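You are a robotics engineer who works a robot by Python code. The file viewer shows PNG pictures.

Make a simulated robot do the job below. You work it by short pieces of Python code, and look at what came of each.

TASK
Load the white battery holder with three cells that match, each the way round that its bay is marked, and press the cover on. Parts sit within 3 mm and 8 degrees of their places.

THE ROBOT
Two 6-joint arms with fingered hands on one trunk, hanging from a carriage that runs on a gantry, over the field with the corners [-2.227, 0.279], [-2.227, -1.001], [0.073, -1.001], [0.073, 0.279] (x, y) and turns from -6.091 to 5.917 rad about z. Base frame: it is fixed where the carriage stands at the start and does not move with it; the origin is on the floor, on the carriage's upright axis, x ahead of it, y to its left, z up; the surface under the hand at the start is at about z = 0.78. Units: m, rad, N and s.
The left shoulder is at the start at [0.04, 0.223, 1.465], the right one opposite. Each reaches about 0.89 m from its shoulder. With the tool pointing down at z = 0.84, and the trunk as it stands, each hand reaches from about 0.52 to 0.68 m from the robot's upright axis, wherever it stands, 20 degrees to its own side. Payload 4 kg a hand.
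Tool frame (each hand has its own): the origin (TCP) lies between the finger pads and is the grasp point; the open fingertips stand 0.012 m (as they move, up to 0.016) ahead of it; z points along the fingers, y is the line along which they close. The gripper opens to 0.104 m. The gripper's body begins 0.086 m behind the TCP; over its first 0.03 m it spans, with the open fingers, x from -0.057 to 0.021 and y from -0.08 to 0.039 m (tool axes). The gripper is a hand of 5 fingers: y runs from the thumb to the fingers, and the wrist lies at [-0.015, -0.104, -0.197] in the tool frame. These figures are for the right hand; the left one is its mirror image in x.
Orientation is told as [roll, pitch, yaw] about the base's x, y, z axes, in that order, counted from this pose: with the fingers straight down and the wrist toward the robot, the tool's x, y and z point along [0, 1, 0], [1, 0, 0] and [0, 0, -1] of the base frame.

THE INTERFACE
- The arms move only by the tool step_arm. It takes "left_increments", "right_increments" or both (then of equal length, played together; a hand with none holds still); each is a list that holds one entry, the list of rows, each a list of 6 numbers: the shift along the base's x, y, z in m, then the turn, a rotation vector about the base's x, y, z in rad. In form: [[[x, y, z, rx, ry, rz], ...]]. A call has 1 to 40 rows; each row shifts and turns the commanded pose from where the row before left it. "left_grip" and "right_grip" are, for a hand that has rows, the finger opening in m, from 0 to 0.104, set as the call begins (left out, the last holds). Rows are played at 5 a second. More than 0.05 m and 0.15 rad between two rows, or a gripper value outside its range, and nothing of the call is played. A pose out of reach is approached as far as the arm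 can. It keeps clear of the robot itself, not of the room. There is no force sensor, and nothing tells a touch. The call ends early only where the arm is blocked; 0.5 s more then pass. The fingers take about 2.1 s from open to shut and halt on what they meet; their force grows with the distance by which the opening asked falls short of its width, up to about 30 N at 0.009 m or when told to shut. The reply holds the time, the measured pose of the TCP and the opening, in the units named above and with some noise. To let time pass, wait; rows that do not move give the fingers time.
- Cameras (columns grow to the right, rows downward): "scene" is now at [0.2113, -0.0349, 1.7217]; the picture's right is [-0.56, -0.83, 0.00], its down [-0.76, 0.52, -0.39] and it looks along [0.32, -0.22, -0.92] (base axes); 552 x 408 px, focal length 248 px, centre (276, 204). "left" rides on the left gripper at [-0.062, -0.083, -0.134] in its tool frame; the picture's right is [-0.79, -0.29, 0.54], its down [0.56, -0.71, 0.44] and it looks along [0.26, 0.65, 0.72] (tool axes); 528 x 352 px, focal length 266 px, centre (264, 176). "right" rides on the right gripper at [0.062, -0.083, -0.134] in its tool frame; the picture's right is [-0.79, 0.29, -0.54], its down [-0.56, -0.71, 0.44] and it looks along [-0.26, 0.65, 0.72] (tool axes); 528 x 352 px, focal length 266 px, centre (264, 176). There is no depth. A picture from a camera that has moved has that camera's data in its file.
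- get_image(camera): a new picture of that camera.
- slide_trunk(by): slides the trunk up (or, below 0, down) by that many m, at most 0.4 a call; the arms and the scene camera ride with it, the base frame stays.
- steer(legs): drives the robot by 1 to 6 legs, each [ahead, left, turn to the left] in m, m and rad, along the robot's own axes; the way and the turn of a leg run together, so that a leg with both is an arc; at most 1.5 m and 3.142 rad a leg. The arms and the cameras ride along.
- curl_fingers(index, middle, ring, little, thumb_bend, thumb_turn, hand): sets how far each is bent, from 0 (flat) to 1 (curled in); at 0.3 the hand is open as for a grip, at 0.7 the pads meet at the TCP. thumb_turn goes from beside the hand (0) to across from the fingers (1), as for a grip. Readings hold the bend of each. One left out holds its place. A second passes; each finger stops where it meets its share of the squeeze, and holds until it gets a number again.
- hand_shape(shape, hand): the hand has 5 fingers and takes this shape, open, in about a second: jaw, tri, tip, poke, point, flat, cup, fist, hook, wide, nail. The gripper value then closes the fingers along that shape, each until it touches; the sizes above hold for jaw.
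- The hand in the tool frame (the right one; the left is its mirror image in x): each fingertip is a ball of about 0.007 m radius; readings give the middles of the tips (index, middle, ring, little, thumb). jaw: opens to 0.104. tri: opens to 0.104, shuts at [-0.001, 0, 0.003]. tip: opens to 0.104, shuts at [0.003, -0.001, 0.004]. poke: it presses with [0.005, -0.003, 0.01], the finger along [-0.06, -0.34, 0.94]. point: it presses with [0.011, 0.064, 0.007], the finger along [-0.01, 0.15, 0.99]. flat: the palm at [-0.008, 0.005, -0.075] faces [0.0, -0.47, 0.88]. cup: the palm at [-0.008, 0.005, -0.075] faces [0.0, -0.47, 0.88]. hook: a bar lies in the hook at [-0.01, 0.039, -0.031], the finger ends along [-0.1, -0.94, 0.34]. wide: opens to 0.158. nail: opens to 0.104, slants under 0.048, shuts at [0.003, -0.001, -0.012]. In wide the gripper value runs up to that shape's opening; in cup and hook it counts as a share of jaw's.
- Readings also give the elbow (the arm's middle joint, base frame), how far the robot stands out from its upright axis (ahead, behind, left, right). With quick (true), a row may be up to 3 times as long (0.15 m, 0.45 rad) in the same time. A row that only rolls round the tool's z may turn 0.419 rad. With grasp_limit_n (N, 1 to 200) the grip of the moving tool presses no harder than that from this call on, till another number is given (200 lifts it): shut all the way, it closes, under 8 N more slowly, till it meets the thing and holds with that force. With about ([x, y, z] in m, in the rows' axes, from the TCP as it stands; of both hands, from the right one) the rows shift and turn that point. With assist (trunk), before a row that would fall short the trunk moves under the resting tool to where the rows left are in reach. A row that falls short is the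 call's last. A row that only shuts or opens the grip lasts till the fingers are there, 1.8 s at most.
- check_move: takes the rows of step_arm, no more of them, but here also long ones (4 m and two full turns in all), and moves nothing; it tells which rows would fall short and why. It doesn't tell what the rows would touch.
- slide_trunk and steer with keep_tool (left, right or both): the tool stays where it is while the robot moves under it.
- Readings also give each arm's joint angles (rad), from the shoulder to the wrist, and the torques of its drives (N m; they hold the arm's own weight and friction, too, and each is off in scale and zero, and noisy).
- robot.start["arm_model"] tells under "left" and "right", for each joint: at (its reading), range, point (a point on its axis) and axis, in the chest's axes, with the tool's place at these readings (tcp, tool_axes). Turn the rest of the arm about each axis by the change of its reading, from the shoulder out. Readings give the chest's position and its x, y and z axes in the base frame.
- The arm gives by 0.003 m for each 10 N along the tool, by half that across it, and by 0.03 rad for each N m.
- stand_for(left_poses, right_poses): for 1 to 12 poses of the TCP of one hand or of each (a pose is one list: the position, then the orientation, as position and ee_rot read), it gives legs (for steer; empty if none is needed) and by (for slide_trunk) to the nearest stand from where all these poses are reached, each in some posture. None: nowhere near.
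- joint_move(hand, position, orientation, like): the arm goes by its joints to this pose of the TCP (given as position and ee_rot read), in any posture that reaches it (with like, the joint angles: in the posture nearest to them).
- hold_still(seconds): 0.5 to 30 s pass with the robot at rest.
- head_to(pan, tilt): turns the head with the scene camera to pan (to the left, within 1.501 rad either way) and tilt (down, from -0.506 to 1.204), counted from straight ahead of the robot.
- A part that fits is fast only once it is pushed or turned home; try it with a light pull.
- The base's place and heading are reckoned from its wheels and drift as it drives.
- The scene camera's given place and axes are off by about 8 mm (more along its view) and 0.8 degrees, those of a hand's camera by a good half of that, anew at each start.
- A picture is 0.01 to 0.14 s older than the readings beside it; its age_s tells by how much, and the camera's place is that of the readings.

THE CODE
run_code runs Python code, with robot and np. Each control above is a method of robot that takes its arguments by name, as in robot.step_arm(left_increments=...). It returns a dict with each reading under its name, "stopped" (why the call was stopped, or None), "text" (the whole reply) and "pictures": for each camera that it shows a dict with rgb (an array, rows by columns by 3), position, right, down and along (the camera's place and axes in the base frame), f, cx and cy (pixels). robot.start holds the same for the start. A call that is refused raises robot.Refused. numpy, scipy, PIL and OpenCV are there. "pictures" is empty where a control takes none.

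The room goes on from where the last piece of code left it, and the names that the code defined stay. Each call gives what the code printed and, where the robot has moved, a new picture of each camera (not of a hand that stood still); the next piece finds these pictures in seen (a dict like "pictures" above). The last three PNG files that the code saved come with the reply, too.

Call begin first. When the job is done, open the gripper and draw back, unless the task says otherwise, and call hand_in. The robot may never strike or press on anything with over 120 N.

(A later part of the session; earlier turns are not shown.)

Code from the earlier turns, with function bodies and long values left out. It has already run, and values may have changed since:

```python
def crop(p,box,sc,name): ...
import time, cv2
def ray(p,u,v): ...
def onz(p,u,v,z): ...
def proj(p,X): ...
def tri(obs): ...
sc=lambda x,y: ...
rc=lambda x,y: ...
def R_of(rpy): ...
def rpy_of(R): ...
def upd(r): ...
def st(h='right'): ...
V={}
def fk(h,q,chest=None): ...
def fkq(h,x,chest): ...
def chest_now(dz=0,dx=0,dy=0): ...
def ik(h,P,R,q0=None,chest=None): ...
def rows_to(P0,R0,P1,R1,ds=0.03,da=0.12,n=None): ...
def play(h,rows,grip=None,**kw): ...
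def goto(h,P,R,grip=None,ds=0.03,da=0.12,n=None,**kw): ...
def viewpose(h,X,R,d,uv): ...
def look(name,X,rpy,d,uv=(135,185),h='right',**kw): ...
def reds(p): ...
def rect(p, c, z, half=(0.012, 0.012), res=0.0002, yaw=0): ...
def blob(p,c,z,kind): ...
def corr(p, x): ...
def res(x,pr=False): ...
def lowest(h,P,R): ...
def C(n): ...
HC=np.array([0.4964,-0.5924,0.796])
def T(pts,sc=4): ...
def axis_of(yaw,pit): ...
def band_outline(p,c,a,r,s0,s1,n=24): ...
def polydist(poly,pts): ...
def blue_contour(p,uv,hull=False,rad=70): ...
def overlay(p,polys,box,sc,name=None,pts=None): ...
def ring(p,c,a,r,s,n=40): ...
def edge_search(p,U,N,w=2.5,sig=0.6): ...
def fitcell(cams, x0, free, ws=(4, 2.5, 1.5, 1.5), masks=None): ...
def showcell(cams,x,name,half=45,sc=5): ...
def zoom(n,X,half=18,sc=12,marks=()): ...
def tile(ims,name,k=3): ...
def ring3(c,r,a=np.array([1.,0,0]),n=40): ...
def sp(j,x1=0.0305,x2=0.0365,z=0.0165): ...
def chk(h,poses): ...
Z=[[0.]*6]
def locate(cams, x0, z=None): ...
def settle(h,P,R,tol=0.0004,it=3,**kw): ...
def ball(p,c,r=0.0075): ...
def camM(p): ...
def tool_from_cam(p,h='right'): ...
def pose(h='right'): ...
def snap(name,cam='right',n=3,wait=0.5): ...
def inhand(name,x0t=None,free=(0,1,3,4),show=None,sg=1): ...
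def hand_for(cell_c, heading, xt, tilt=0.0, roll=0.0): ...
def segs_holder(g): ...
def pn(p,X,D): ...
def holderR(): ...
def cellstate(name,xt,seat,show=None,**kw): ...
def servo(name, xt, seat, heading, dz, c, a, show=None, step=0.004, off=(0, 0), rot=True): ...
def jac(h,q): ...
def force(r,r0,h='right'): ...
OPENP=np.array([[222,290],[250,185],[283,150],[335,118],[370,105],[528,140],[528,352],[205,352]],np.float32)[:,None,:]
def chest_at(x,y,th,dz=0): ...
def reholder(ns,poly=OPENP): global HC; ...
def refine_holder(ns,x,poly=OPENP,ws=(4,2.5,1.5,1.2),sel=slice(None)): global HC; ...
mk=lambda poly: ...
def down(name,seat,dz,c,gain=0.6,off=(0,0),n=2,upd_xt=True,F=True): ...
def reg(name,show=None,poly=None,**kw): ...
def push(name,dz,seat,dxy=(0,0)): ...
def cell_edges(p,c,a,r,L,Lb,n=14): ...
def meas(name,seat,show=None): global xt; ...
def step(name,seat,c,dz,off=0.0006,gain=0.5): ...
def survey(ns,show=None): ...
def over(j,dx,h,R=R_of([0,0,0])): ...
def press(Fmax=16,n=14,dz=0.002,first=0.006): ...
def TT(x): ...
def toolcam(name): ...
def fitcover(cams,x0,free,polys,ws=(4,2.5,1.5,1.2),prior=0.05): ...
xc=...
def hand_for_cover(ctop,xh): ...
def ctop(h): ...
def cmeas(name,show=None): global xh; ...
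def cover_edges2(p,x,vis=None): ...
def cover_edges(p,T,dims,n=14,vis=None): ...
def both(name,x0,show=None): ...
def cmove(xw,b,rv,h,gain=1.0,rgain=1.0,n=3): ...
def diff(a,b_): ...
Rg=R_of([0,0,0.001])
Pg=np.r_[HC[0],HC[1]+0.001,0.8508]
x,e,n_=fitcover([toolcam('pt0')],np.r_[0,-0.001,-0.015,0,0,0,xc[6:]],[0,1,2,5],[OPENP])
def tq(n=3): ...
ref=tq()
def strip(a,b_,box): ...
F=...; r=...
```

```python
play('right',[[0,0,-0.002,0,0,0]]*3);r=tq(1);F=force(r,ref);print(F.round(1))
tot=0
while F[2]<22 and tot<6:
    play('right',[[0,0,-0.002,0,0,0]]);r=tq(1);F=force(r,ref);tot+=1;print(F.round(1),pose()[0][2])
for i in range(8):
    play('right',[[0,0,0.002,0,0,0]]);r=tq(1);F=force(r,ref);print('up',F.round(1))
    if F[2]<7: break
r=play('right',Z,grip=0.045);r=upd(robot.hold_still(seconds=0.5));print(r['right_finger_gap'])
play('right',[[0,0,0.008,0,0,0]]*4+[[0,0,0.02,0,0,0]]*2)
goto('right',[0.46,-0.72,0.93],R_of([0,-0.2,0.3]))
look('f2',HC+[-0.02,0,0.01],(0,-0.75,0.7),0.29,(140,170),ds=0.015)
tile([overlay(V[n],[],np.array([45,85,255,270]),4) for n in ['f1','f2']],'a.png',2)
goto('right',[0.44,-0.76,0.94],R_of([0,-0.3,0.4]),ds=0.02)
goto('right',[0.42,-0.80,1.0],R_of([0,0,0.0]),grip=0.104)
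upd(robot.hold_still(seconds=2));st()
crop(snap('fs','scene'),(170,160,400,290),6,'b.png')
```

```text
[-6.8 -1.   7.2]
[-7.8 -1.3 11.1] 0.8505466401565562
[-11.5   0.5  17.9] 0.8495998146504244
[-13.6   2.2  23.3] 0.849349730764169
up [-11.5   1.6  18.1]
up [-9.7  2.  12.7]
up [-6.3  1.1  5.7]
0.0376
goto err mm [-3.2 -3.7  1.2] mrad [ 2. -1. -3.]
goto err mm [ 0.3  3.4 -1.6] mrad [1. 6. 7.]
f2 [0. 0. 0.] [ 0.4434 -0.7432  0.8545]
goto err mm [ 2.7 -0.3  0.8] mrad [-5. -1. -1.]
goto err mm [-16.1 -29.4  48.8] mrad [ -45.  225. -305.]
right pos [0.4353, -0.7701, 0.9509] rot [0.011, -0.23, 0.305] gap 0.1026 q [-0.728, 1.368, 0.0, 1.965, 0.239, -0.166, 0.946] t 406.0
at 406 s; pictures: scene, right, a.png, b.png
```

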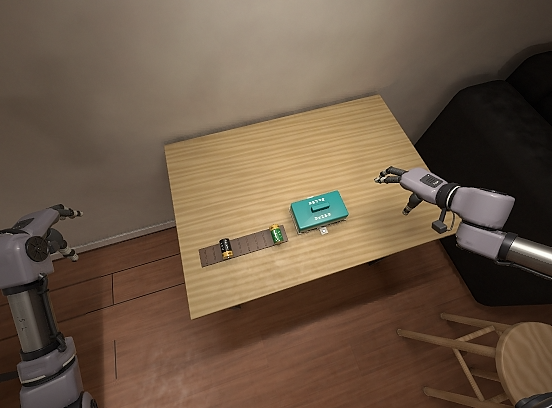

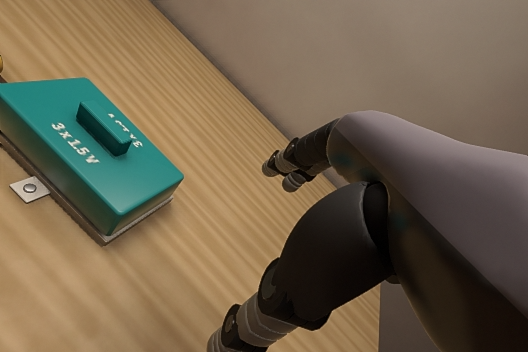

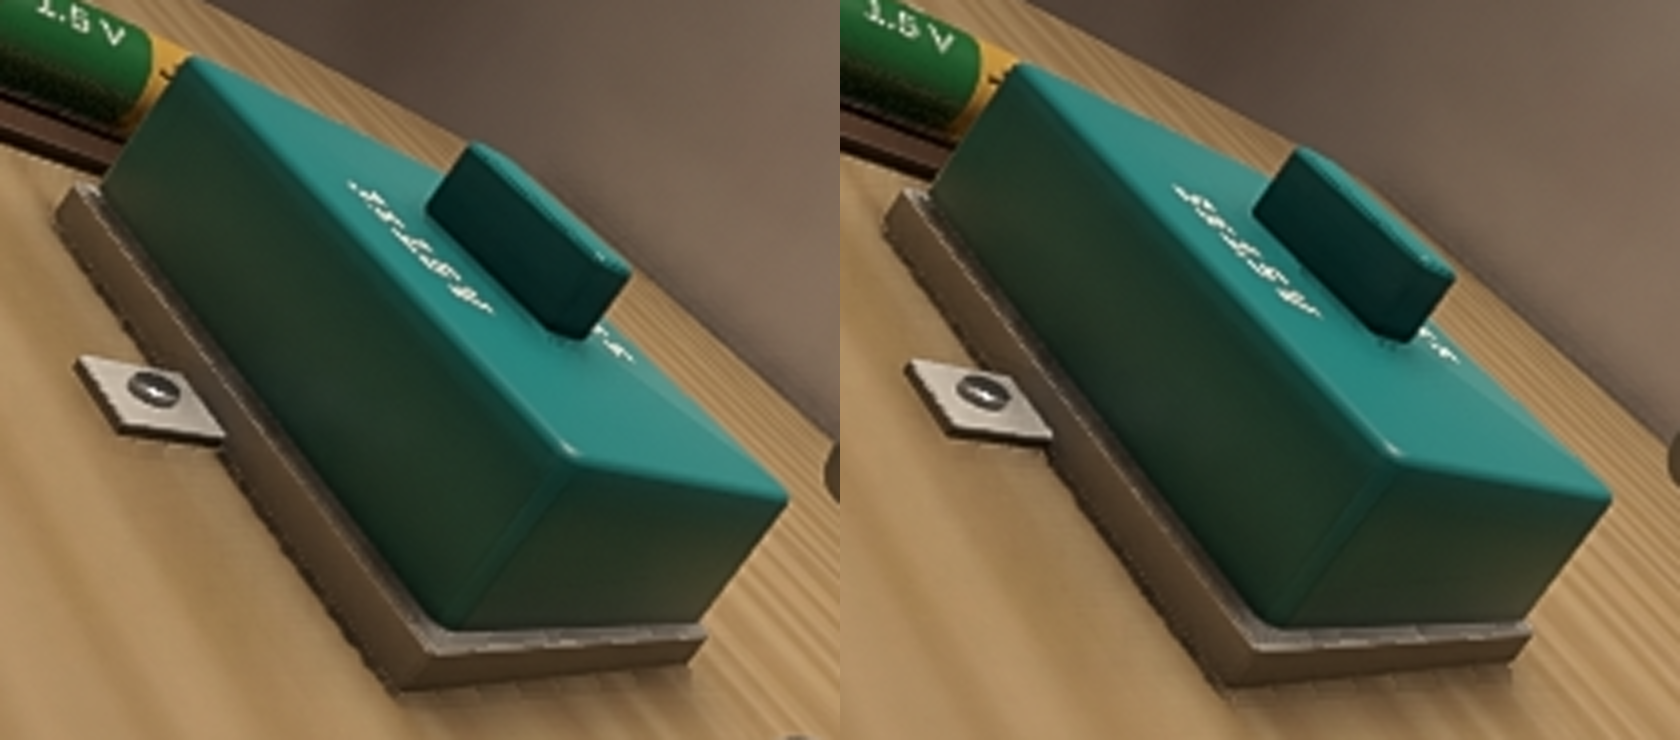

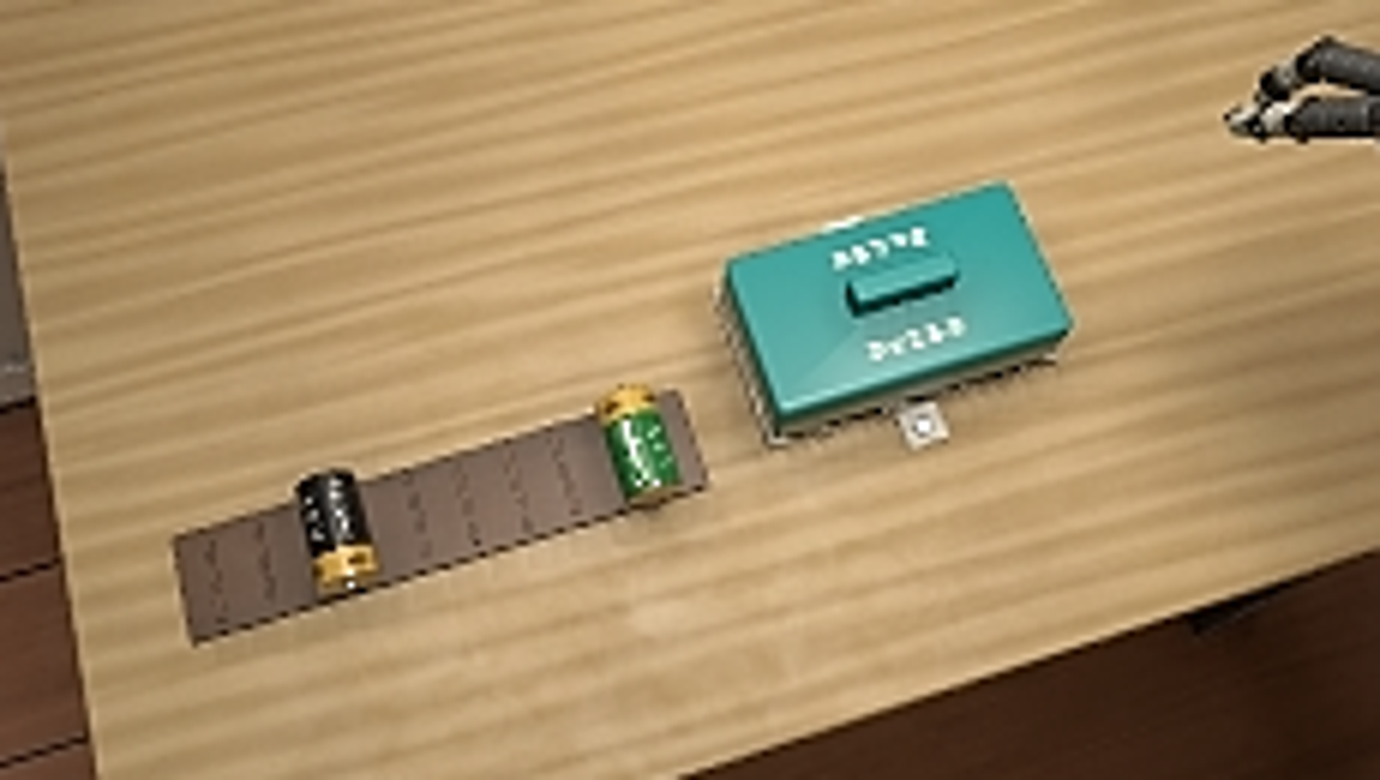

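Request:
hand_in()

```text
Handed in.
```

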